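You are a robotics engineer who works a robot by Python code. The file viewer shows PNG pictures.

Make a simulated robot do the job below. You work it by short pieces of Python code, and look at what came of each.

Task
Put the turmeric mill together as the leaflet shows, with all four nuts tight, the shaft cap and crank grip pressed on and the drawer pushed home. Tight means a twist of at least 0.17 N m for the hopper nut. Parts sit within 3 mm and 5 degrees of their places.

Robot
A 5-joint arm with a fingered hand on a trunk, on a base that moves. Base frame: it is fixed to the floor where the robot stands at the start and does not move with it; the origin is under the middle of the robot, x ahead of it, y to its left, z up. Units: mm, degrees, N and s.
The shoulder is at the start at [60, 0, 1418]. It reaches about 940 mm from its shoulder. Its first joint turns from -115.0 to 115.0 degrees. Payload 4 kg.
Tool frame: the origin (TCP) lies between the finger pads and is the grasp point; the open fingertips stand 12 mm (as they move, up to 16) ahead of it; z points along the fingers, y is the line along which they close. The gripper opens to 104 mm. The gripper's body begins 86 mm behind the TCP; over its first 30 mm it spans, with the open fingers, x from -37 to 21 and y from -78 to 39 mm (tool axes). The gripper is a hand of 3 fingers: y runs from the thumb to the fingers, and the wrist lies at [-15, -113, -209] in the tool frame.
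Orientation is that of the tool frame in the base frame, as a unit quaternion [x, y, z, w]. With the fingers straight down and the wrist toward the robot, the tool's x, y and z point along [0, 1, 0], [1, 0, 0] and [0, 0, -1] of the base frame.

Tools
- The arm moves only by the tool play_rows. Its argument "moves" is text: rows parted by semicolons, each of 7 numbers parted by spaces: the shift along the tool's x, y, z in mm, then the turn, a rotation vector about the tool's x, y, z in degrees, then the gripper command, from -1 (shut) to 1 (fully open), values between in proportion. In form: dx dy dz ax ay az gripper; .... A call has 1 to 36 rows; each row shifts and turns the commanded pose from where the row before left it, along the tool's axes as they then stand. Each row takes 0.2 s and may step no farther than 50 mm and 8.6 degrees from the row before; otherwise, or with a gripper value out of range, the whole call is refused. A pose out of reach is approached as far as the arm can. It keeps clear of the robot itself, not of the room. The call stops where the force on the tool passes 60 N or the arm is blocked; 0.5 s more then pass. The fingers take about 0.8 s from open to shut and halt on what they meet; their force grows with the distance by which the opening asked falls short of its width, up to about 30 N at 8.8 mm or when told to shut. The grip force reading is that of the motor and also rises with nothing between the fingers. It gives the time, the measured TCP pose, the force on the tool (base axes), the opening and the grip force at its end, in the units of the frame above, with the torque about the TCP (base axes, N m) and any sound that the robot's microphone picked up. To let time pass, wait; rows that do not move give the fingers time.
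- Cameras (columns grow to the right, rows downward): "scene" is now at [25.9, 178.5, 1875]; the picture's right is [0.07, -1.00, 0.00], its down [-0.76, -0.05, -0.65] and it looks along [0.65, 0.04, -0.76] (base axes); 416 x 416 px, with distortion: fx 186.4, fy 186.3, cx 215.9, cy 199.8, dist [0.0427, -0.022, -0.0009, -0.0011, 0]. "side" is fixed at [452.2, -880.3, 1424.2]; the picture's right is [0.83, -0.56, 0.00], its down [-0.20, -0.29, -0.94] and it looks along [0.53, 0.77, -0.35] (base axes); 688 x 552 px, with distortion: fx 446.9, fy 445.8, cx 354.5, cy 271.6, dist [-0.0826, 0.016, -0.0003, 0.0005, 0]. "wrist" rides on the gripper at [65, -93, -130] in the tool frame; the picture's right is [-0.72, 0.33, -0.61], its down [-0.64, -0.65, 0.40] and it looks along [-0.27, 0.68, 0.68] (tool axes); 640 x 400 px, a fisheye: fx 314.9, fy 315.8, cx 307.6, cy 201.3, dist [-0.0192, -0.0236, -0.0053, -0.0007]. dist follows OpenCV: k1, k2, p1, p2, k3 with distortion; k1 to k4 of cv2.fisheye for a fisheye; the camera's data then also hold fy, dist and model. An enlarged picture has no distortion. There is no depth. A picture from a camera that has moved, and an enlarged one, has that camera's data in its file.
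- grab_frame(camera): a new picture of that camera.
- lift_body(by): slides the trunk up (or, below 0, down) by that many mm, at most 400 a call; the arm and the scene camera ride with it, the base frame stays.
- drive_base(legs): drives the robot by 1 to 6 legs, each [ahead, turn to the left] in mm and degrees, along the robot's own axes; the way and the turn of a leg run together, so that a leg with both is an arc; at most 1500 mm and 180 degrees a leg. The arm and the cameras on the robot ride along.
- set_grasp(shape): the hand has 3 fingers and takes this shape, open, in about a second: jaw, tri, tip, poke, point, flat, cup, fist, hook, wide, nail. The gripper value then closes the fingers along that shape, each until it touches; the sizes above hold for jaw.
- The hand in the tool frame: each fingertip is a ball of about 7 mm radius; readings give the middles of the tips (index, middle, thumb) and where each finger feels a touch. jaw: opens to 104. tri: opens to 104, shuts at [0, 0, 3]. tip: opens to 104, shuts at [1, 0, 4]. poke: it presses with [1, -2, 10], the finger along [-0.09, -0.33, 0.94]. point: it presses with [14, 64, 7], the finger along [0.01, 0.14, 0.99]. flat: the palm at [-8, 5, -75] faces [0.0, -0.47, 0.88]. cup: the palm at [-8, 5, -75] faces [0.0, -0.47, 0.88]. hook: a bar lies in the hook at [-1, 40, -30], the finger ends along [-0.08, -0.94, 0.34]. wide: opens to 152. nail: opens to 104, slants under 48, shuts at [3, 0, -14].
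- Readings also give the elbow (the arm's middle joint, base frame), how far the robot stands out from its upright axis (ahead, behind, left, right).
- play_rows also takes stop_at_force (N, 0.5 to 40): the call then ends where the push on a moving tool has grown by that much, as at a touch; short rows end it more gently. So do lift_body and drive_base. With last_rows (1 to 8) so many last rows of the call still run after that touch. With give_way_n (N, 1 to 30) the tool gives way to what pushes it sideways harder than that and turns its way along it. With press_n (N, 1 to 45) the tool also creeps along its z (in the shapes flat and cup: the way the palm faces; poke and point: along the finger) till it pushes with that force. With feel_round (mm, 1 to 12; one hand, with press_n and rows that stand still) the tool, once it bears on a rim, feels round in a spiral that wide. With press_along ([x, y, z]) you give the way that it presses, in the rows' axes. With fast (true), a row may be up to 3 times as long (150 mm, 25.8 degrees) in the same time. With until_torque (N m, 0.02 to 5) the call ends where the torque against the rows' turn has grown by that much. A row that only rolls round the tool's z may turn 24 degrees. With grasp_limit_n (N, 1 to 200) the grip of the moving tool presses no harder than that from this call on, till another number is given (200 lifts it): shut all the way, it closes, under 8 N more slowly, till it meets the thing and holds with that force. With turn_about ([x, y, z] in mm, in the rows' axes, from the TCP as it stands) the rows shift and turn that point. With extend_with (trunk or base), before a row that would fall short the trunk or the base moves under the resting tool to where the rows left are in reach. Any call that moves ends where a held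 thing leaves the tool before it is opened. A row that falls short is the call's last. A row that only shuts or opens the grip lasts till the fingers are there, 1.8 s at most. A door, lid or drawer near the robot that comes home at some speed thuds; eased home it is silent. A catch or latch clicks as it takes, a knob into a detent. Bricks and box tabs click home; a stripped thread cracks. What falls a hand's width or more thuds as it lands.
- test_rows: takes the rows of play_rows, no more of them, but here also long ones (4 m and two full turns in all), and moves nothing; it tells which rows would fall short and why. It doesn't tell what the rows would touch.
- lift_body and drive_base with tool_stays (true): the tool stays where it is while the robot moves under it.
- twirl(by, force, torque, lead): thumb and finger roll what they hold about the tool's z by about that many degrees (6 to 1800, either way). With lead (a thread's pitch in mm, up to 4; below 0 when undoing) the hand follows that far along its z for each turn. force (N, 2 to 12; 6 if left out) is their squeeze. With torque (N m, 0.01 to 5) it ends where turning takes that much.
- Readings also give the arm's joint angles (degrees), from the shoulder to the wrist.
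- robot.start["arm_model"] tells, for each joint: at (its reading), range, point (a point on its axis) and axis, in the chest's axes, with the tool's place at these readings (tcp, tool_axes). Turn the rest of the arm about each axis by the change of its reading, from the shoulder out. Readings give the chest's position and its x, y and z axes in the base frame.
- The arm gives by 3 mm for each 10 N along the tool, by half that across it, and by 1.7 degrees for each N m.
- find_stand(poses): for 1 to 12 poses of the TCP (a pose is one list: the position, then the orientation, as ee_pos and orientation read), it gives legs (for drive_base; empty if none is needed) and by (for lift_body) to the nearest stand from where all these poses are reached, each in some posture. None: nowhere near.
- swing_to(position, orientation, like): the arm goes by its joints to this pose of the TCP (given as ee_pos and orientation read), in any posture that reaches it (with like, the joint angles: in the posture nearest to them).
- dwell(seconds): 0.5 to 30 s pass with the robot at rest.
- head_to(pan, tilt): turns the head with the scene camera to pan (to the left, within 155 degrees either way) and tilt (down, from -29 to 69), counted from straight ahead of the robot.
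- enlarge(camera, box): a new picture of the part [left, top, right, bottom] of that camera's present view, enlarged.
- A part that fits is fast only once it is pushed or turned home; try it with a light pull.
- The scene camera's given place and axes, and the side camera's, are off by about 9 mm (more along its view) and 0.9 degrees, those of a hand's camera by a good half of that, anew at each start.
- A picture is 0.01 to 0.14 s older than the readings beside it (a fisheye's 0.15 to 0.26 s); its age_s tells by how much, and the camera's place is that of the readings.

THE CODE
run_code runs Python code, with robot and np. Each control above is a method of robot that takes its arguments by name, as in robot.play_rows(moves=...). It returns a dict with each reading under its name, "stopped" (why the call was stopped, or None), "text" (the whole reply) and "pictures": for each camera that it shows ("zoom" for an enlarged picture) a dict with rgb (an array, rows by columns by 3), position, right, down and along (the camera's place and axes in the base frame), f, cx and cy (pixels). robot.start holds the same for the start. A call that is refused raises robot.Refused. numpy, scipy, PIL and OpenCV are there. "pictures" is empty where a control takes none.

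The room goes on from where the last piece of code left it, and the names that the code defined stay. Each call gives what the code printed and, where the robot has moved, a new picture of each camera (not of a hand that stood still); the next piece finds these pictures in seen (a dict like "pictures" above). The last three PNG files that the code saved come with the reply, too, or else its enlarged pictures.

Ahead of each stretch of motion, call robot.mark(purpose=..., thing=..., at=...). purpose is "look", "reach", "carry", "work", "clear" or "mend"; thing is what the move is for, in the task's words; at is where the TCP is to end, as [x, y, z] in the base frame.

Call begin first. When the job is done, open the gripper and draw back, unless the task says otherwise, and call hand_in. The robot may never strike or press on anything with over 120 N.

Request:
begin()

```text
The code runs in /workdir/runs/start0.
time_s: 0.0
ee_pos: [310.9, -137.0, 956.6]
orientation: [0.857, 0.453, 0.137, 0.203]
wrist_force: [-0.2, -0.3, 0.4]
torque: [-0.03, 0.0, -0.01]
width: 103.6
grasp_force: 0.0
shape: jaw
fingertips: [[5.5, 58.7, 3.0], [-11.6, 59.0, 3.9], [0.1, -58.7, 2.6]]
joint angles: [32.2, 96.5, 0.0, 133.4, 0.0, -115.2, 3.1]
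elbow: [342.6, -178.5, 1340.4]
trunk travel left (down, up): [-931.0, 59.0]
robot x, y, heading: [-0.4, 0.8, 0.2]
stands out: [426.0, 286.0, 326.0, 326.0]
chest position: [0.6, -0.3, 1418.2]
chest axes: [[1.0, 0.0, 0.0], [0.0, 1.0, 0.0], [0.0, 0.0, 1.0]]
head pan, tilt: [3.7, 49.3]
at 0 s; pictures: scene, wrist, side
```

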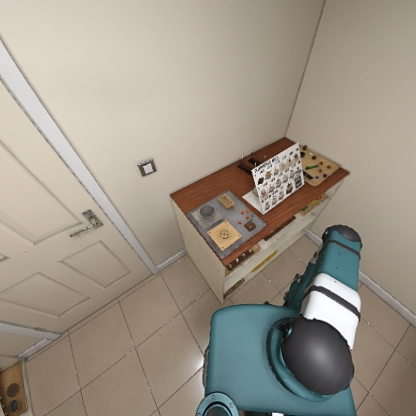

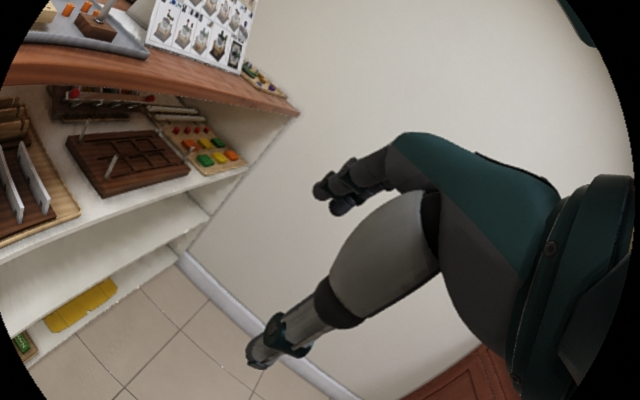

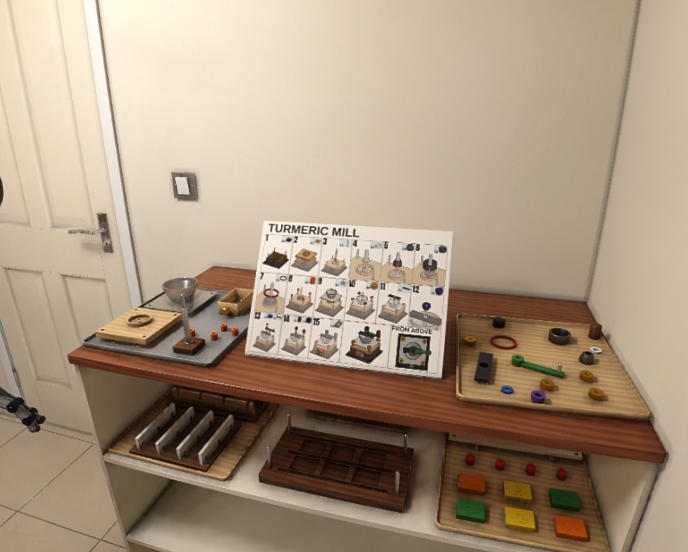

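```python
from PIL import Image
import os
print(robot.start.keys())
print(robot.start['arm_model'])
def save(p,name):
    Image.fromarray(np.asarray(p['rgb']).astype(np.uint8)).save(name)
r=robot.enlarge(camera='side',box=[240,215,460,385])
print(r['text']); 
z=r['pictures']['zoom']; print(z['rgb'].shape, {k:v for k,v in z.items() if k!='rgb'})
```

```text
dict_keys(['stopped', 'text', 'time_s', 'ee_pos', 'orientation', 'wrist_force', 'torque', 'width', 'grasp_force', 'shape', 'fingertips', 'joint angles', 'elbow', 'trunk travel left (down, up)', 'robot x, y, heading', 'stands out', 'chest position', 'chest axes', 'head pan, tilt', 'pictures', 'arm_model'])
{'at': [32.23, 96.53, 0.0, 133.4, 0.0, -115.17, 3.1], 'range': [[-112.0, 112.0], [-18.0, 155.0], [0.0, 0.0], [2.0, 147.0], [0.0, 0.0], [-115.0, 115.0], [-172.0, 172.0]], 'point': [[60.0, 0.0, -99.9], [60.0, 0.0, 0.1], [145.5, -54.0, -11.5], [341.6, -177.6, -75.7], [288.5, -144.1, -177.3], [132.4, -45.7, -332.6], [186.1, -79.6, -361.9]], 'axis': [[0.0, 0.0, -1.0], [0.5334, 0.8459, 0.0], [0.0, 0.0, 0.0], [0.5334, 0.8459, 0.0], [0.0, 0.0, 0.0], [0.5334, 0.8459, 0.0], [0.7681, -0.4843, -0.4188]], 'slides': [False, False, False, False, False, False, False], 'tcp': [310.0, -137.6, -462.4], 'tool_axes': [[0.5518, 0.8326, 0.0491], [0.7217, -0.5062, 0.4721], [0.4179, -0.225, -0.8802]]}
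3.09 times; it has an f, cx and cy of its own
(548, 688, 3) {'position': array([ 452.2, -880.3, 1424.2]), 'right': array([ 0.8261, -0.5636,  0.    ]), 'down': array([-0.1983, -0.2907, -0.936 ]), 'along': array([ 0.5275,  0.7732, -0.3519]), 'f': 1383.0, 'cx': 358.4, 'cy': 184.4, 'age_s': 0.115}
at 0 s; pictures: 002_zoom.png
```

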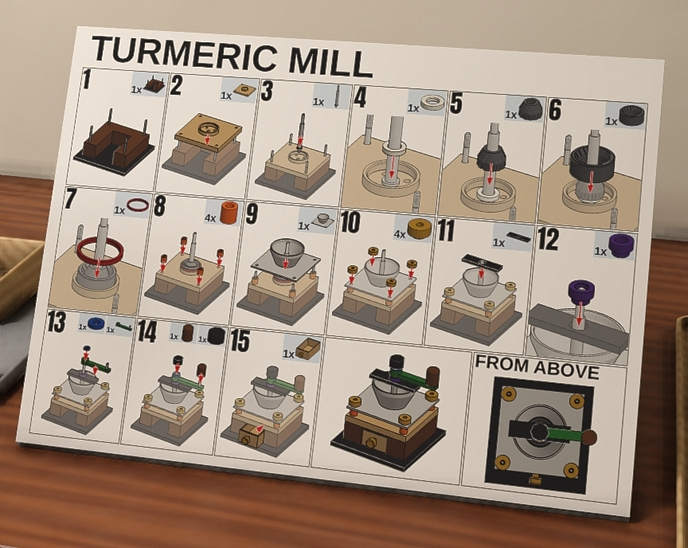

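```python
def zoom(cam,box,name=None):
    r=robot.enlarge(camera=cam,box=[float(b) for b in box])
    z=r['pictures']['zoom']
    if name: save(z,name)
    return z
zoom('side',[255,230,355,310],'a.png')
zoom('side',[345,235,455,320],'b.png')
zoom('side',[245,300,355,370],'c.png')
```

```text
at 0 s; pictures: a.png, b.png, c.png
```

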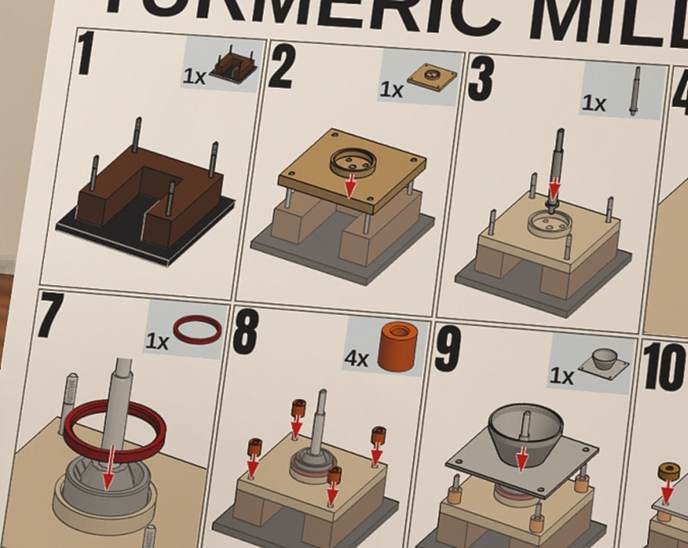

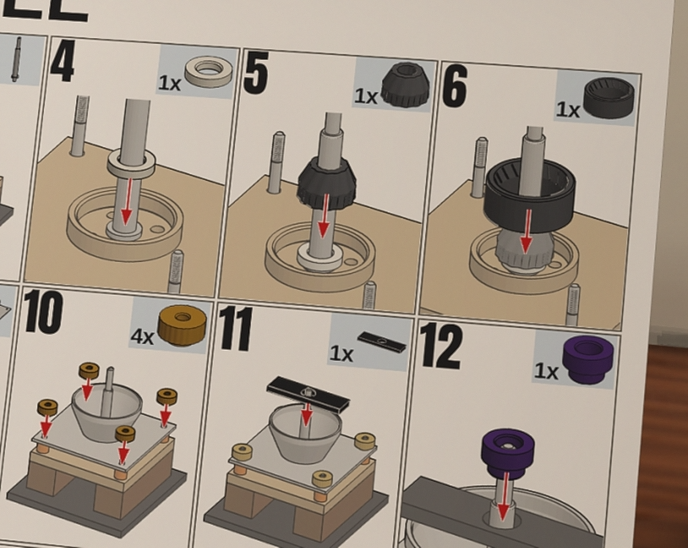

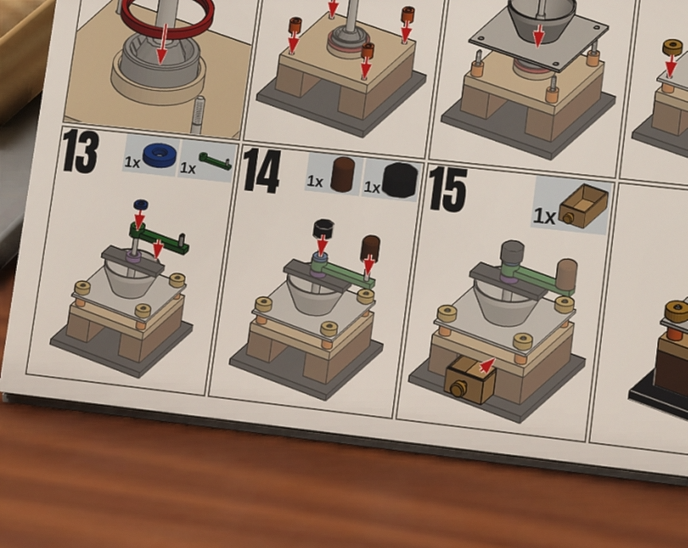

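```python
zoom('side',[340,300,450,380],'a.png')
zoom('side',[80,265,260,375],'b.png')
zoom('side',[450,300,655,425],'c.png')
```

```text
at 0 s; pictures: a.png, b.png, c.png
```

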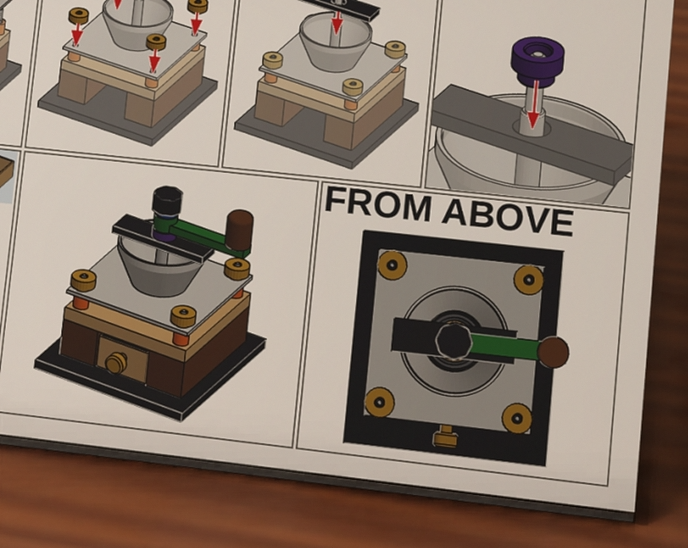

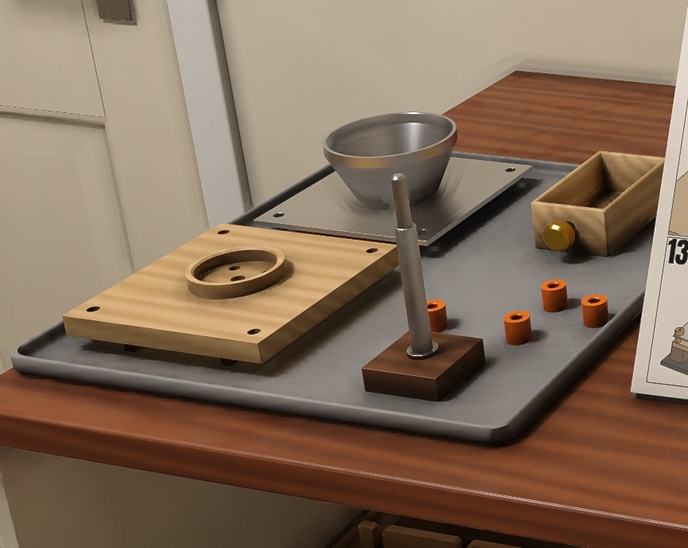

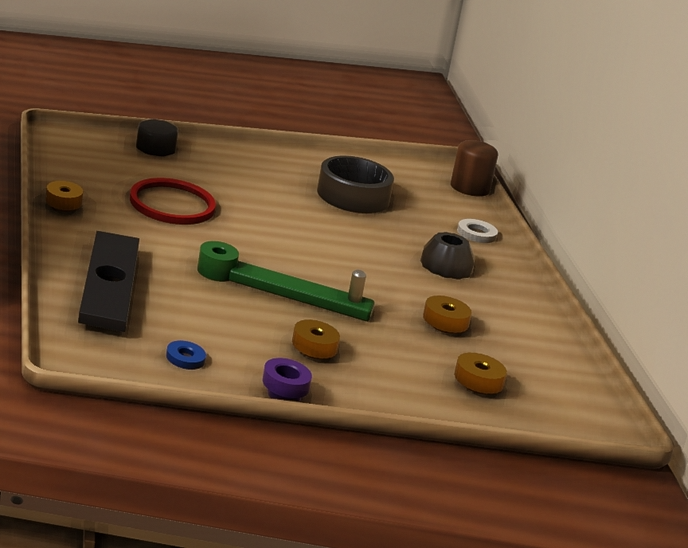

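```python
zoom('scene',[160,125,360,290],'a.png')
zoom('scene',[230,130,310,210],'b.png')
zoom('scene',[180,180,270,270],'c.png')
for k,p in robot.start['pictures'].items(): print(k,{a:b for a,b in p.items() if a!='rgb'})
```

```text
scene {'position': array([  25.9,  178.5, 1875. ]), 'right': array([ 0.0651, -0.9979,  0.    ]), 'down': array([-0.7561, -0.0494, -0.6526]), 'along': array([ 0.6512,  0.0425, -0.7577]), 'f': 186.4, 'cx': 215.9, 'cy': 199.8, 'fy': 186.3, 'dist': array([ 0.0427, -0.022 , -0.0009, -0.0011,  0.    ]), 'model': 'radial', 'age_s': 0.037}
wrist {'position': array([ 223.5,   -7.9, 1028.6]), 'right': array([-0.4172, -0.6257,  0.6592]), 'down': array([-0.656 , -0.2947, -0.6949]), 'along': array([ 0.629 , -0.7222, -0.2875]), 'f': 314.9, 'cx': 307.6, 'cy': 201.3, 'fy': 315.8, 'dist': array([-0.0192, -0.0236, -0.0053, -0.0007]), 'model': 'fisheye', 'age_s': 0.185}
side {'position': array([ 452.2, -880.3, 1424.2]), 'right': array([ 0.8261, -0.5636,  0.    ]), 'down': array([-0.1983, -0.2907, -0.936 ]), 'along': array([ 0.5275,  0.7732, -0.3519]), 'f': 446.9, 'cx': 354.5, 'cy': 271.6, 'fy': 445.8, 'dist': array([-0.0826,  0.016 , -0.0003,  0.0005,  0.    ]), 'model': 'radial', 'age_s': 0.115}
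at 0 s; pictures: a.png, b.png, c.png
```

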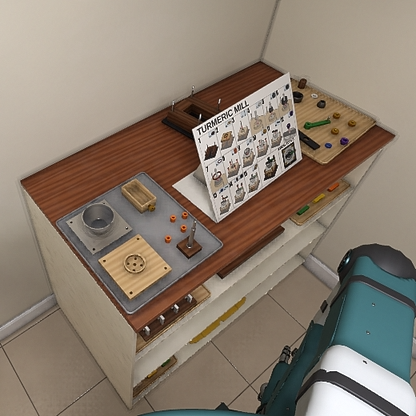

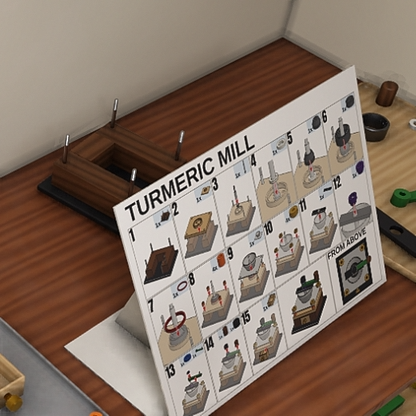

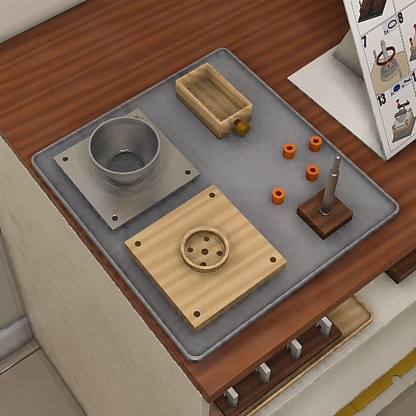

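```python
import cv2
from scipy.spatial.transform import Rotation as Rot
from scipy.optimize import least_squares
np.set_printoptions(precision=2,suppress=True,linewidth=160)
def camR(p): 
    R=np.stack([p['right'],p['down'],p['along']],1)
    u,s,vt=np.linalg.svd(R); return u@vt
def ray(p,uv):
    K=np.array([[p['f'],0,p['cx']],[0,p.get('fy',p['f']),p['cy']],[0,0,1.]])
    pts=np.array(uv,float).reshape(-1,1,2)
    if p.get('model')=='fisheye':
        n=cv2.fisheye.undistortPoints(pts,K,np.array(p['dist'],float)).reshape(-1,2)
    elif p.get('dist') is not None:
        n=cv2.undistortPointsIter(pts,K,np.array(p['dist'],float),None,None,(3,100,1e-9)).reshape(-1,2)
    else:
        n=(pts.reshape(-1,2)-[p['cx'],p['cy']])/[K[0,0],K[1,1]]
    d=np.c_[n,np.ones(len(n))]@camR(p).T
    d/=np.linalg.norm(d,axis=1)[:,None]
    return d[0] if np.ndim(uv)==1 else d
def proj(p,X):
    X=np.array(X,float); one=X.ndim==1
    Xc=(X.reshape(-1,3)-p['position'])@camR(p)
    K=np.array([[p['f'],0,p['cx']],[0,p.get('fy',p['f']),p['cy']],[0,0,1.]])
    if p.get('model')=='fisheye':
        r=np.hypot(Xc[:,0],Xc[:,1]); th=np.arctan2(r,Xc[:,2]); k=p['dist']
        td=th*(1+k[0]*th**2+k[1]*th**4+k[2]*th**6+k[3]*th**8)
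        uv=np.c_[K[0,0]*td*Xc[:,0]/r+K[0,2],K[1,1]*td*Xc[:,1]/r+K[1,2]]
    elif p.get('dist') is not None:
        uv=cv2.projectPoints(Xc,np.zeros(3),np.zeros(3),K,np.array(p['dist'],float))[0].reshape(-1,2)
    else:
        uv=Xc[:,:2]/Xc[:,2:]*[K[0,0],K[1,1]]+[K[0,2],K[1,2]]
    return uv[0] if one else uv
def onz(p,uv,z):
    d=ray(p,uv); o=np.array(p['position'],float)
    if d.ndim==1: return o+d*(z-o[2])/d[2]
    return o+d*((z-o[2])/d[:,2])[:,None]
def tri(*obs):
    A=np.zeros((3,3));b=np.zeros(3);L=[]
    for p,uv in obs:
        d=ray(p,uv);o=np.array(p['position'],float);M=np.eye(3)-np.outer(d,d);A+=M;b+=M@o;L.append((M,o))
    X=np.linalg.solve(A,b)
    return X,[round(float(np.linalg.norm(M@(X-o))),1) for M,o in L]
S_left=zoom('side',[80,265,260,375]); S_right=zoom('side',[450,300,655,425]); S_leaf=zoom('side',[240,215,460,385])
C_all=zoom('scene',[160,125,360,290]); C_base=zoom('scene',[230,130,310,210]); C_left=zoom('scene',[180,180,270,270])
for n,a,b in [('plate hole near-left',(93,309),(197,314)),('plate hole near right',(254,331),(273,260)),('plate hole far right',(372,250),(213,198)),('plate hole far left',(223,232),(138,244)),
  ('shaft top',(398,176),(337,156)),('sp1',(517,316),(313,171)),('sp2',(554,284),(290,149)),('sp3',(595,299),(316,141)),('hop hole',(279,215),(115,218)),('knob',(557,236),(242,128))]:
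    print(n,tri((S_left,a),(C_left,b)))
for n,a,b in [('leaf TL',(78,27),(113,207)),('leaf TR',(664,60),(355,65)),('leaf BR',(631,517),(386,283))]:
    print(n,tri((S_leaf,a),(C_base,b)))
print(tri((S_leaf,(16,442)),(C_left,(386,160))))
import json
C_right=zoom('scene',[285,135,350,200],'a.png')
C_b2=zoom('scene',[232,140,272,180],'b.png')
```

```text
plate hole near-left (array([478.1 , 171.58, 952.83]), [4.7, 4.7])
plate hole near right (array([553.63,  83.57, 954.27]), [4.4, 4.4])
plate hole far right (array([638.46, 158.35, 953.72]), [4.2, 4.2])
plate hole far left (array([564.15, 247.22, 952.93]), [5.9, 5.9])
shaft top (array([ 634.28,   18.06, 1059.38]), [5.2, 5.2])
sp1 (array([692.78,  28.78, 946.98]), [5.0, 5.0])
sp2 (array([726.2 ,  57.93, 947.2 ]), [5.4, 5.4])
sp3 (array([740.81,  22.79, 947.9 ]), [5.9, 5.9])
hop hole (array([604.67, 280.08, 942.98]), [6.6, 6.6])
knob (array([752.19, 122.39, 950.53]), [7.7, 7.7])
leaf TL (array([ 837.63,   33.28, 1187.28]), [8.7, 8.7])
leaf TR (array([1112.16, -275.84, 1194.49]), [12.5, 12.5])
leaf BR (array([1001.01, -379.28,  941.2 ]), [7.3, 7.3])
(array([726.23, -72.1 , 932.73]), [6.1, 6.1])
at 0 s; pictures: a.png, b.png
```

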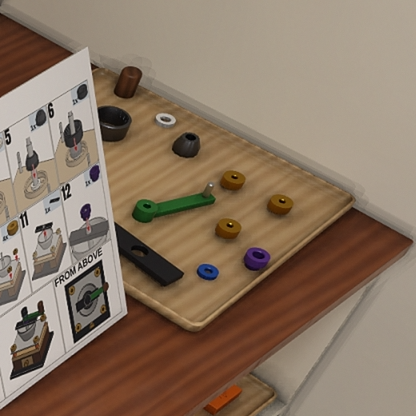

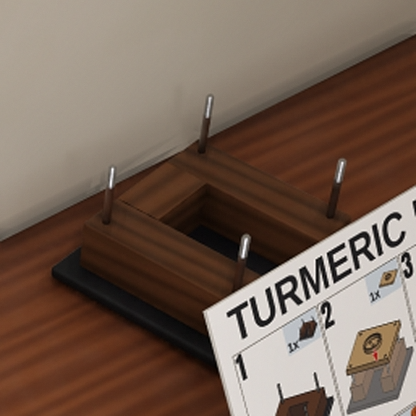

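```python
sc=robot.start['pictures']['scene']; sd=robot.start['pictures']['side']
for n,uv in [('back left',(21,181)),('front left',(136,331)),('front right',(396,134)),('back right',(262,61))]:
    print(n,onz(C_all,uv,930))
print('side FL',onz(sd,(68,355),930),'FR',onz(sd,(665,452),930),'BR',onz(sd,(587,304),930),'BL',onz(sd,(215,267),930))
for n,uv in [('s1',(112,168)),('s2',(210,97)),('s3',(342,160)),('s4',(246,237))]:
    print(n,[onz(C_b2,uv,z) for z in (1000,1020)])
print('base corner',onz(C_b2,(52,270),938))
print('leaf foot',onz(C_base,(65,346),931))
for n,a,b in [('purple',(287,372),(257,256)),('blue',(186,351),(208,270)),('nut1',(316,332),(229,225)),('nut2',(447,307),(234,178)),('nut3',(481,366),(281,201)),('cone',(449,239),(189,138)),('washer',(477,228),(165,119)),('grip',(476,147),(130,73)),('pin',(358,272),(210,183)),('hub',(219,250),(146,205))]:
    print(n,tri((S_right,a),(C_right,b)))
```

```text
back left [864.04 546.06 930.  ]
front left [394.8  155.96 930.  ]
front right [1181.36 -764.25  930.  ]
back right [1648.21 -363.91  930.  ]
side FL [395.68 130.54 930.  ] FR [1141.22 -724.29  930.  ] BR [1568.36 -350.53  930.  ] BL [841.42 496.97 930.  ]
s1 [array([1234.83,   49.09, 1000.  ]), array([1207.2 ,   52.05, 1020.  ])]
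s2 [array([1330.61,  -28.97, 1000.  ]), array([1300.79,  -24.23, 1020.  ])]
s3 [array([1255.87, -122.14, 1000.  ]), array([1227.76, -115.27, 1020.  ])]
s4 [array([1159.37,  -44.09, 1000.  ]), array([1133.46,  -39.01, 1020.  ])]
base corner [1190.45   88.55  938.  ]
leaf foot [877.06  54.95 931.  ]
purple (array([1081.73, -533.68,  962.13]), [9.8, 9.8])
blue (array([1067.46, -480.78,  950.47]), [10.1, 10.1])
nut1 (array([1133.65, -518.27,  960.14]), [11.5, 11.5])
nut2 (array([1218.83, -547.54,  961.49]), [12.1, 12.1])
nut3 (array([1177.98, -589.29,  962.14]), [12.1, 12.1])
cone (array([1286.58, -510.58,  966.59]), [13.1, 13.1])
washer (array([1343.54, -501.29,  952.01]), [14.3, 14.3])
grip (array([1404.48, -462.84,  977.48]), [14.3, 14.3])
pin (array([1190.6 , -506.62,  974.04]), [12.3, 12.3])
hub (array([1162.94, -431.65,  960.24]), [11.9, 11.9])
at 0 s; pictures: none, as the robot has not moved
```

```python
import time
def qdown(yaw):
    c,s=np.cos(np.radians(yaw)),np.sin(np.radians(yaw))
    return Rot.from_matrix(np.array([[-s,c,0],[c,s,0],[0,0,-1.]]).T).as_quat()
print(qdown(0))
for P in ([1203,-30,1000],[1250,10,1020]):
    r=robot.find_stand(poses=[list(P)+list(qdown(41))]); print(r['text'])
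zoom('side',[0,150,120,470],'a.png')
zoom('scene',[130,230,416,416],'b.png')
zoom('wrist',[0,0,320,200],'c.png')
```

```text
[0.71 0.71 0.   0.  ]
legs: [[0.0, -41.2], [797.3, 0.0], [0.0, 41.2]]
by: -200.0
legs: None
by: None
at 0 s; pictures: scene, wrist, side, a.png, b.png, c.png
```

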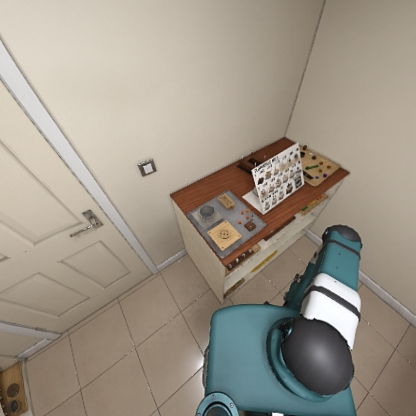

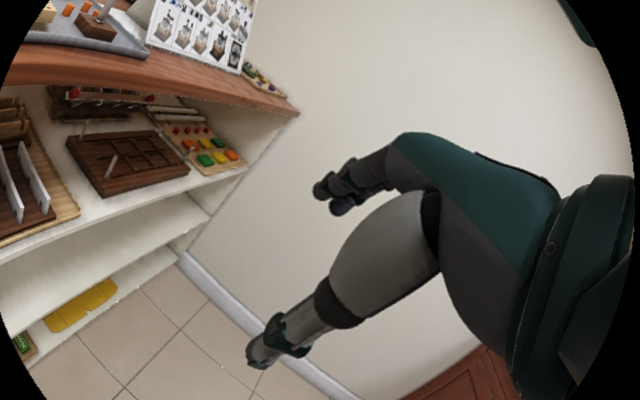

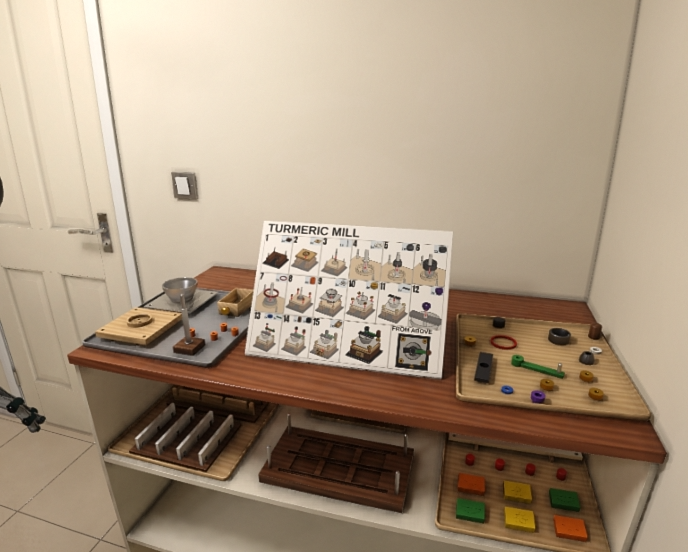

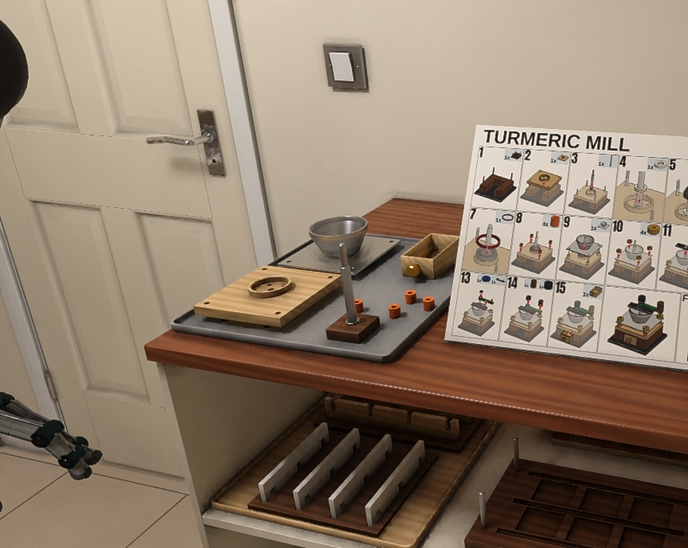

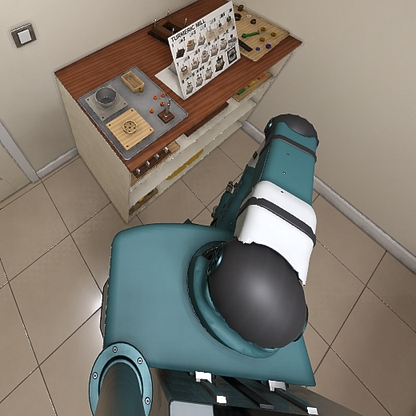

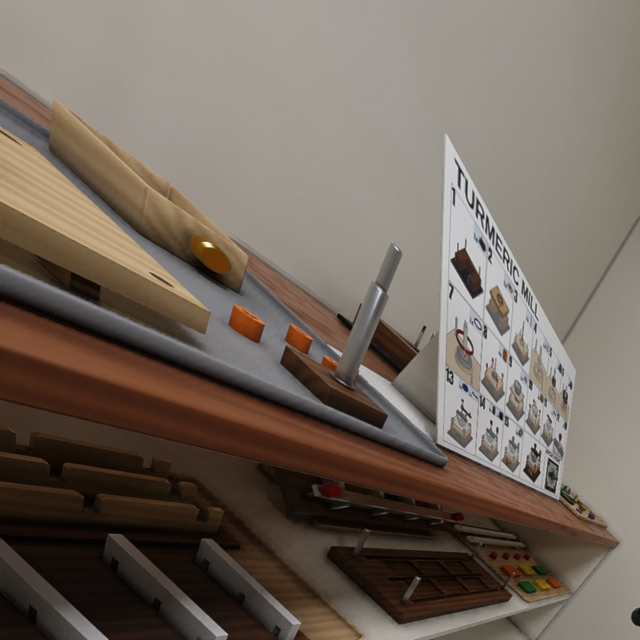

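```python
TH=40.9
def setframe(o,th):
    global O2,TH,U,N
    O2=np.array(o,float);TH=th
    N=np.array([np.cos(np.radians(th)),np.sin(np.radians(th)),0]);U=np.array([N[1],-N[0],0])
setframe([395,135,0],40.9)
def W(u,n,z): return O2+U*u+N*n+np.array([0,0,z])
def UN(X): 
    X=np.array(X,float)-O2; return np.stack([X@U,X@N,X[...,2]],-1)
def endpose(legs,start=(0,0,0)):
    x,y,h=start
    for d,a in legs:
        if abs(a)<1e-6: x+=d*np.cos(np.radians(h));y+=d*np.sin(np.radians(h))
        else:
            R=d/np.radians(a); x+=R*(np.sin(np.radians(h+a))-np.sin(np.radians(h))); y+=-R*(np.cos(np.radians(h+a))-np.cos(np.radians(h))); h+=a
    return x,y,h
for n in (480,500,520,530,540,550,560,580):
  for yaw in (41,):
    r=robot.find_stand(poses=[list(W(654,n,1020))+list(qdown(yaw))])
    if r['legs'] is not None:
        e=endpose(r['legs']); print(n,yaw,r['legs'],r['by'],UN([e[0],e[1],0]),e[2])
    else: print(n,None)
```

```text
480 41 [[0.0, -41.2], [797.3, 0.0], [0.0, 41.2]] -200.0 [ 633.15 -277.37    0.  ] 0.0
500 41 [[0.0, -41.2], [797.3, 0.0], [0.0, 41.2]] -200.0 [ 633.15 -277.37    0.  ] 0.0
520 41 [[0.0, -41.2], [797.3, 0.0], [0.0, 41.2]] -200.0 [ 633.15 -277.37    0.  ] 0.0
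530 41 [[0.0, -41.2], [797.3, 0.0], [0.0, 41.2]] -200.0 [ 633.15 -277.37    0.  ] 0.0
540 41 [[0.0, -41.2], [797.3, 0.0], [0.0, 41.2]] -200.0 [ 633.15 -277.37    0.  ] 0.0
550 None
560 None
580 None
at 0 s; pictures: scene, wrist, side
```

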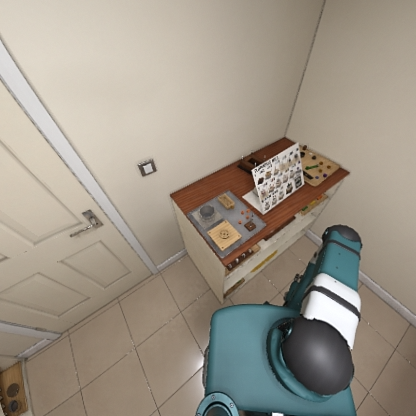

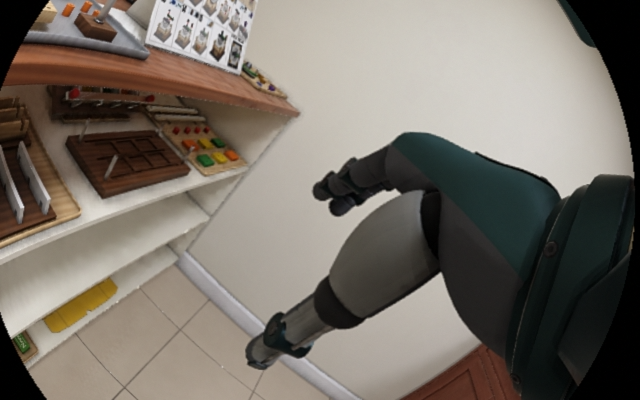

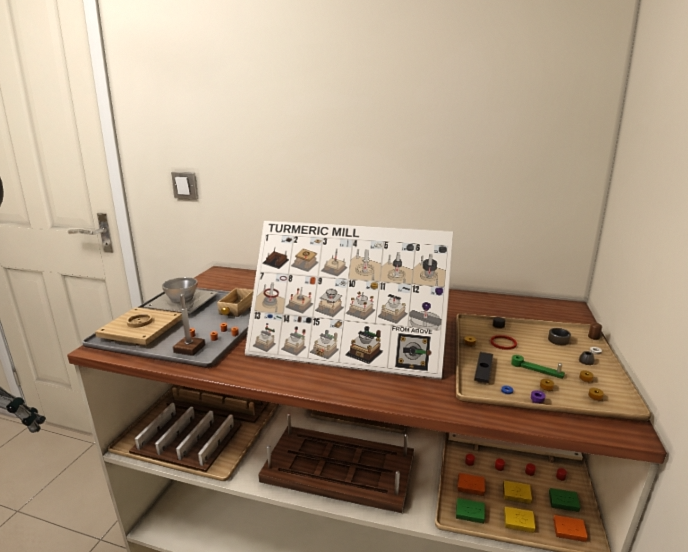

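```python
robot.mark(purpose='look',thing='floor in front of the sideboard',at=[311,-137,957])
r=robot.head_to(pan=-55,tilt=50)
print(r['text'])
p=robot.grab_frame(camera='scene')['pictures']['scene']
zoom('scene',[40,40,380,380],'a.png')
```

```text
time_s: 1.7
ee_pos: [310.9, -137.0, 956.6]
orientation: [0.857, 0.453, 0.137, 0.203]
wrist_force: [0.2, -0.3, 0.0]
torque: [-0.02, -0.03, 0.04]
width: 103.6
grasp_force: 0.2
shape: jaw
fingertips: [[5.5, 58.7, 3.0], [-11.6, 59.0, 3.9], [0.1, -58.7, 2.6]]
joint angles: [32.2, 96.5, 0.0, 133.4, 0.0, -115.2, 3.1]
elbow: [342.6, -178.5, 1340.4]
trunk travel left (down, up): [-931.0, 59.0]
robot x, y, heading: [-0.4, 0.8, 0.2]
stands out: [426.0, 286.0, 326.0, 326.0]
chest position: [0.6, -0.3, 1418.2]
chest axes: [[1.0, 0.0, 0.0], [0.0, 1.0, 0.0], [0.0, 0.0, 1.0]]
head pan, tilt: [-55.0, 50.1]
at 2 s; pictures: scene, wrist, side, a.png
```

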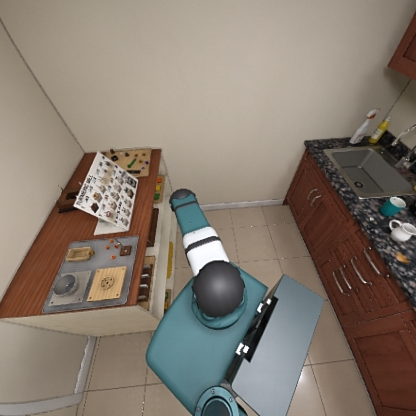

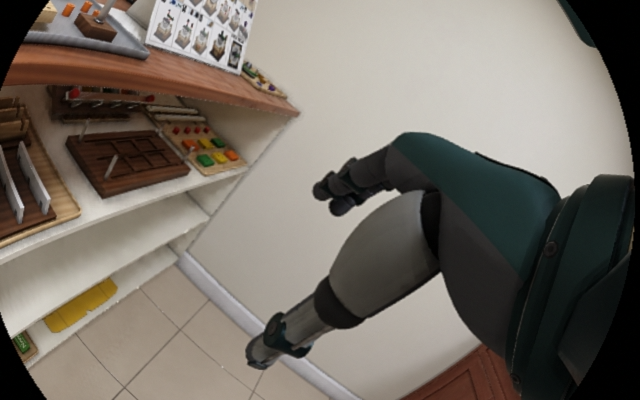

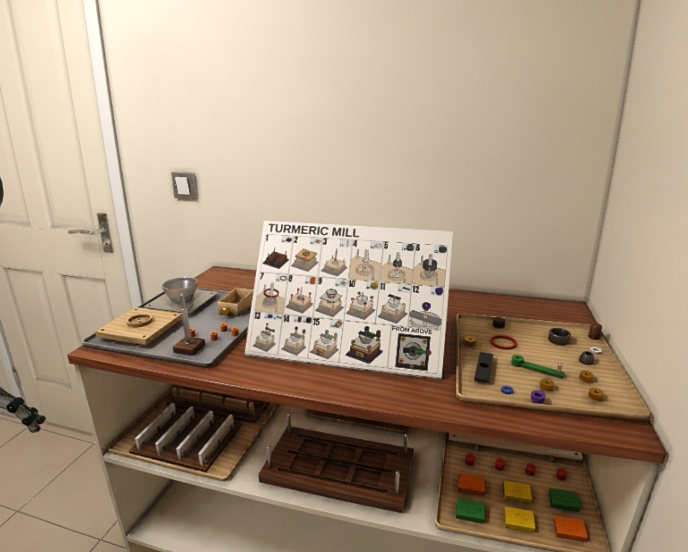

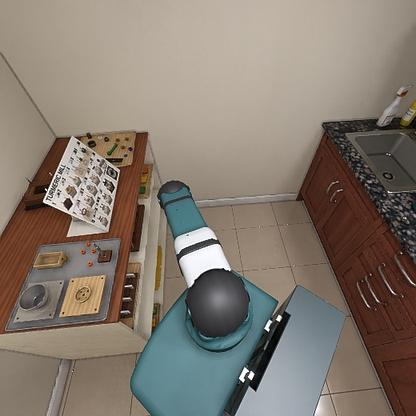

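```python
sc2=seen['scene']
print({k:v for k,v in sc2.items() if k!='rgb'})
for n,uv,z in [('counter top far',(305,141),900),('counter top near',(415,305),900),('cab foot far',(286,203),0),('cab foot near',(358,358),0),('wall foot',(205,209),0),('sb foot',(156,330),0),('sb FL',(137,307),930),('sb FR',(162,148),930),('door',(82,400),0)]:
    print(n,UN(onz(sc2,uv,z)))
for n,uv,z in [('carriage',(146,360),1300),('carriage',(212,312),1300)]:
    print(onz(sc2,uv,z),onz(sc,uv,z))
C2_left=zoom('scene',[45,230,145,315],'a.png')
C2_leaf=zoom('scene',[50,140,165,240],'b.png')
C2_base=zoom('scene',[50,170,110,230],'c.png')
```

```text
{'position': array([ -11.1,  103.1, 1873.8]), 'right': array([-0.82, -0.57,  0.  ]), 'down': array([-0.44,  0.63, -0.64]), 'along': array([ 0.37, -0.53, -0.77]), 'f': 186.4, 'cx': 215.9, 'cy': 199.8, 'fy': 186.3, 'dist': array([ 0.04, -0.02, -0.  , -0.  ,  0.  ]), 'model': 'radial', 'age_s': 0.055}
counter top far [ 1181.34 -1292.87   900.  ]
counter top near [ -152.   -1255.89   900.  ]
cab foot far [ 1172.34 -1381.14     0.  ]
cab foot near [ -352.76 -1402.54     0.  ]
wall foot [1182.77 -337.3    -0.  ]
sb foot [-14.66 140.45   0.  ]
sb FL [-33.91  -0.07 930.  ]
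sb FR [1164.58  -11.63  930.  ]
door [-371.58  606.53    0.  ]
[ 119.39  197.19 1300.  ] [  21.12  339.72 1300.  ]
[  50.24   33.15 1300.  ] [ 125.9   195.22 1300.  ]
at 2 s; pictures: a.png, b.png, c.png
```

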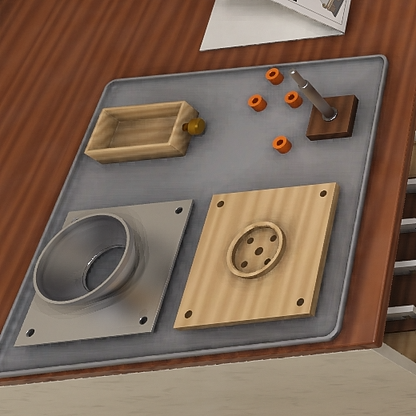

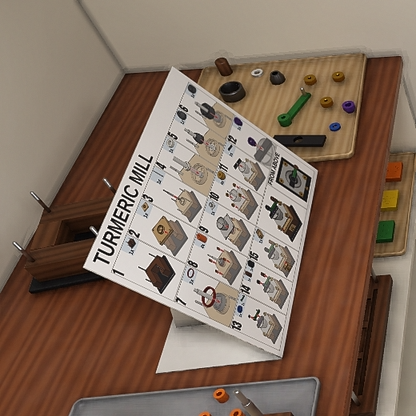

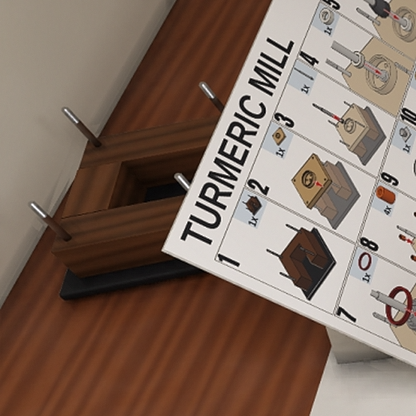

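```python
W0=zoom('wrist',[0,0,320,200])
obs={
'pNL':[('side',S_left,(93,309)),('scene',C_left,(197,314)),('scene',C2_left,(300,302))],
'pNR':[('side',S_left,(254,331)),('scene',C_left,(273,260)),('scene',C2_left,(323,193))],
'pFR':[('side',S_left,(372,250)),('scene',C_left,(213,198)),('scene',C2_left,(221,204))],
'pFL':[('side',S_left,(223,232)),('scene',C_left,(138,244)),('scene',C2_left,(188,314))],
'shaft':[('side',S_left,(398,176)),('scene',C_left,(337,156)),('scene',C2_left,(294,72)),('wrist',W0,(396,247))],
'sp1':[('side',S_left,(517,316)),('scene',C_left,(313,171)),('scene',C2_left,(293,96))],
'sp2':[('side',S_left,(554,284)),('scene',C_left,(290,149)),('scene',C2_left,(257,100))],
'sp3':[('side',S_left,(595,299)),('scene',C_left,(316,141)),('scene',C2_left,(274,73))],
'hopNL':[('side',S_left,(279,215)),('scene',C_left,(115,218)),('scene',C2_left,(144,320))],
'knob':[('side',S_left,(557,236)),('scene',C_left,(242,128)),('scene',C2_left,(197,127)),('wrist',W0,(210,255))],
'lTL':[('side',S_leaf,(78,27)),('scene',C_base,(113,207)),('scene',C2_leaf,(84,266)),('wrist',W0,(446,133))],
'lTR':[('side',S_leaf,(664,60)),('scene',C_base,(355,65)),('scene',C2_leaf,(173,66)),('wrist',W0,(575,370))],
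'lBR':[('side',S_leaf,(631,517)),('scene',C_base,(386,283)),('scene',C2_leaf,(319,171)),('wrist',W0,(559,500))],
'lBL':[('side',S_leaf,(16,442)),('scene',C_left,(386,160)),('scene',C2_leaf,(281,358)),('wrist',W0,(436,444))],
'purple':[('side',S_right,(287,372)),('scene',C_right,(257,256)),('scene',C2_leaf,(349,105))],
'blue':[('side',S_right,(186,351)),('scene',C_right,(208,270)),('scene',C2_leaf,(335,126))],
'nut1':[('side',S_right,(316,332)),('scene',C_right,(229,225)),('scene',C2_leaf,(327,100))],
'nut2':[('side',S_right,(447,307)),('scene',C_right,(234,178)),('scene',C2_leaf,(311,78))],
'nut3':[('side',S_right,(481,366)),('scene',C_right,(281,201)),('scene',C2_leaf,(338,75))],
'washer':[('side',S_right,(477,228)),('scene',C_right,(165,119)),('scene',C2_leaf,(257,72))],
}
def corr(p,c):
    R=camR(p); R2=R@Rot.from_rotvec(np.radians(c[3:6])).as_matrix()
    q=dict(p); q['position']=np.array(p['position'])+R@c[:3]; q['right'],q['down'],q['along']=R2.T; return q
CAL={'side':np.zeros(6),'scene':np.zeros(6),'wrist':np.zeros(6)}
PRI={'side':np.array([5,5,8,.55,.55,.55]),'scene':np.array([5,5,8,.55,.55,.55]),'wrist':np.array([3,3,4,.3,.3,.3])}
def BA(obs,sig=1.2):
    names=list(obs); cams=list(CAL)
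    X0=[tri(*[(corr(p,CAL[c]),uv) for c,p,uv in obs[n]])[0] for n in names]
    def res(x):
        cal={c:x[6*i:6*i+6] for i,c in enumerate(cams)}; out=[cal[c]/PRI[c] for c in cams]
        for j,n in enumerate(names):
            X=x[18+3*j:21+3*j]
            for c,p,uv in obs[n]: out.append((proj(corr(p,cal[c]),X)-uv)/sig)
        return np.concatenate(out)
    s=least_squares(res,np.r_[np.concatenate([CAL[c] for c in cams]),np.ravel(X0)],loss='soft_l1',f_scale=2)
    cov=np.linalg.inv(s.jac.T@s.jac)
    return {c:s.x[6*i:6*i+6] for i,c in enumerate(cams)},{n:s.x[18+3*j:21+3*j] for j,n in enumerate(names)},s,np.sqrt(np.diag(cov))
cal,PT,s,sd_=BA(obs)
print(cal,np.sqrt(np.mean(s.fun[18:]**2)),sd_[:24])
for n in PT: print(n,PT[n],UN(PT[n]))
CAL=cal
```

```text
{'side': array([ 0.89, -1.64, -8.5 ,  0.23,  0.61, -0.18]), 'scene': array([ 2.05, -0.82,  6.16, -0.22, -1.02, -0.09]), 'wrist': array([-1.78,  0.21, -6.23,  0.09,  0.11,  0.04])} 0.4518182572721535 [4.44 4.   5.67 0.25 0.27 0.18 1.83 3.49 3.56 0.17 0.16 0.17 2.72 2.45 2.95 0.22 0.23 0.24 3.26 2.3  4.   3.44 2.63 3.86]
pNL [484.64 188.24 944.2 ] [ 18.45 102.62 944.2 ]
pNR [561.69 100.46 944.79] [135.25 103.38 944.79]
pFR [649.44 177.34 943.99] [134.59 220.04 943.99]
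pFL [572.58 265.55 943.73] [ 17.59 219.7  943.73]
shaft [ 642.37   33.3  1051.87] [ 238.83  120.39 1051.87]
sp1 [704.23  45.92 935.93] [269.8  175.41 935.93]
sp2 [738.49  75.82 935.77] [269.62 220.88 935.77]
sp3 [753.3   40.34 936.  ] [306.14 208.84 936.  ]
hopNL [613.76 298.88 933.08] [ 19.36 272.65 933.08]
knob [764.31 140.98 938.88] [237.28 283.06 938.88]
lTL [ 849.69   48.72 1181.34] [ 362.92  287.19 1181.34]
lTR [1137.95 -261.18 1183.03] [ 785.9   302.17 1183.03]
lBR [1029.   -365.2   919.21] [793.18 151.71 919.21]
lBL [738.94 -54.29 918.71] [368.27 136.03 918.71]
purple [1117.46 -524.53  935.23] [971.53 114.25 935.23]
blue [1100.75 -469.67  924.4 ] [919.13 137.54 924.4 ]
nut1 [1170.92 -509.06  933.09] [994.84 164.8  933.09]
nut2 [1261.87 -539.96  933.3 ] [1077.74  213.31  933.3 ]
nut3 [1220.8  -582.97  932.41] [1083.36  154.1   932.41]
washer [1392.02 -492.42  923.4 ] [1127.02  342.8   923.4 ]
at 2 s; pictures: 042_zoom.png
```

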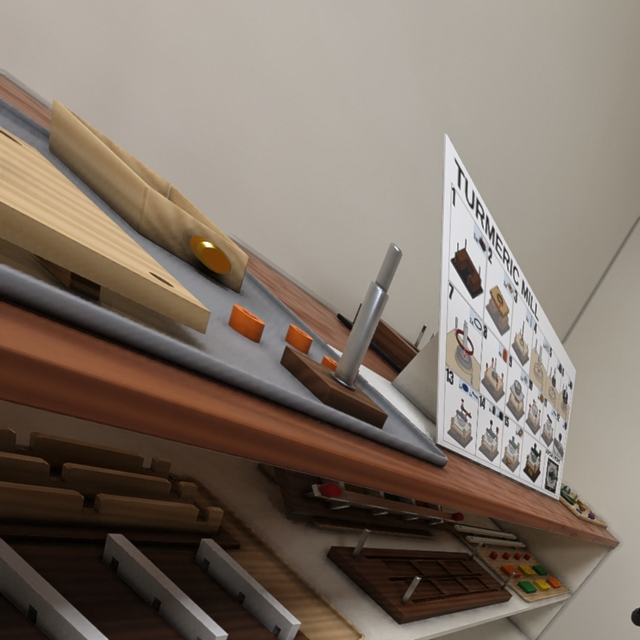

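```python
cs=lambda p:corr(p,CAL['scene']); cd=lambda p:corr(p,CAL['side']); cw=lambda p:corr(p,CAL['wrist'])
ZT=917
cor={}
for n,uv in [('BL',(21,181)),('FL',(136,331)),('FR',(396,134)),('BR',(262,61))]:
    cor[n]=onz(cs(C_all),uv,ZT); print(n,cor[n])
print('side FL',onz(cd(sd),(68,355),ZT),'FR',onz(cd(sd),(665,452),ZT),'BR',onz(cd(sd),(587,304),ZT),'BL',onz(cd(sd),(215,267),ZT))
print(onz(cs(C2_left),(381,347),ZT), onz(cs(C_left),(211,399),ZT), onz(cs(C2_leaf),(404,57),ZT))
d=cor['FR']-cor['FL']; th=np.degrees(np.arctan2(d[1],d[0]))+90; print(th,np.linalg.norm(d))
setframe([*onz(cs(C_left),(211,399),ZT)[:2],0],th)
for n in cor: print(n,UN(cor[n]))
st=[(112,168),(210,97),(342,160),(246,237)]
for z in (1000,1010,1020,1030):
    P=onz(cs(C_b2),st,z); print(z,np.linalg.norm(P-np.roll(P,1,0),axis=1),UN(P).ravel())
print(tri((cs(C_b2),st[0]),(cs(C2_base),(34,206))),tri((cs(C_b2),st[1]),(cs(C2_base),(66,110))))
print('base corner',UN(onz(cs(C_b2),(52,270),925)),'foot',UN(onz(cs(C_base),(65,346),919)))
for n in PT: print(n,UN(PT[n]))
```

```text
BL [868.15 570.4  917.  ]
FL [398.15 170.33 917.  ]
FR [1184.35 -732.29  917.  ]
BR [1647.03 -330.75  917.  ]
side FL [403.66 158.25 917.  ] FR [1175.51 -730.25  917.  ] BR [1633.87 -339.4   917.  ] BL [870.63 542.61 917.  ]
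[391.4 168.  917. ] [397.53 166.92 917.  ] [1168.26 -727.97  917.  ]
41.056676004662826 1197.016974822355
BL [  4.85 619.89 917.  ]
FL [ -2.17   2.71 917.  ]
FR [1194.85    2.71  917.  ]
BR [1195.95  615.32  917.  ]
1000 [118.9  120.27 118.24 120.7 ] [ 611.01  561.12 1000.    729.45  582.01 1000.    750.89  465.73 1000.    632.15  444.12 1000.  ]
1010 [117.53 118.88 116.88 119.31] [ 601.15  551.58 1010.    718.22  572.23 1010.    739.42  457.28 1010.    622.04  435.91 1010.  ]
1020 [116.17 117.5  115.53 117.92] [ 591.28  542.03 1020.    707.    562.44 1020.    727.94  448.83 1020.    611.93  427.71 1020.  ]
1030 [114.8  116.12 114.17 116.54] [ 581.41  532.49 1030.    695.77  552.66 1030.    716.47  440.38 1030.    601.81  419.51 1030.  ]
(array([1201.95,   76.81, 1012.53]), [1.8, 1.8]) (array([1285.57,    3.49, 1018.95]), [1.2, 1.2])
base corner [564.63 565.97 925.  ] foot [386.86 304.59 919.  ]
pNL [ 41.14  79.69 944.2 ]
pNR [157.94  80.14 944.79]
pFR [157.6  196.8  943.99]
pFL [ 40.6  196.78 943.73]
shaft [ 261.57   96.87 1051.87]
sp1 [292.68 151.8  935.93]
sp2 [292.63 197.27 935.77]
sp3 [329.11 185.13 936.  ]
hopNL [ 42.51 249.72 933.08]
knob [260.46 259.54 938.88]
lTL [ 386.11  263.32 1181.34]
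lTR [ 809.13  277.15 1183.03]
lBR [816.   126.67 919.21]
lBL [391.05 112.15 918.71]
purple [994.24  88.72 935.23]
blue [941.91 112.15 924.4 ]
nut1 [1017.69  139.2   933.09]
nut2 [1100.73  187.49  933.3 ]
nut3 [1106.18  128.26  932.41]
washer [1150.36  316.85  923.4 ]
at 2 s; pictures: none, as the robot has not moved
```

```python
robot.mark(purpose='look',thing="the robot's clearance to the sideboard",at=[311,-137,957])
r=robot.head_to(pan=80,tilt=69)
sc3=robot.grab_frame(camera='scene')['pictures']['scene']
print({k:v for k,v in sc3.items() if k!='rgb'})
Z3=zoom('scene',[130,170,350,390],'a.png')
```

```text
{'position': array([ -49.3,  232.6, 1849.9]), 'right': array([ 0.98, -0.18,  0.  ]), 'down': array([-0.16, -0.92, -0.36]), 'along': array([ 0.06,  0.36, -0.93]), 'f': 186.4, 'cx': 215.9, 'cy': 199.8, 'fy': 186.3, 'dist': array([ 0.04, -0.02, -0.  , -0.  ,  0.  ]), 'model': 'radial', 'age_s': 0.033}
at 4 s; pictures: scene, wrist, side, a.png
```

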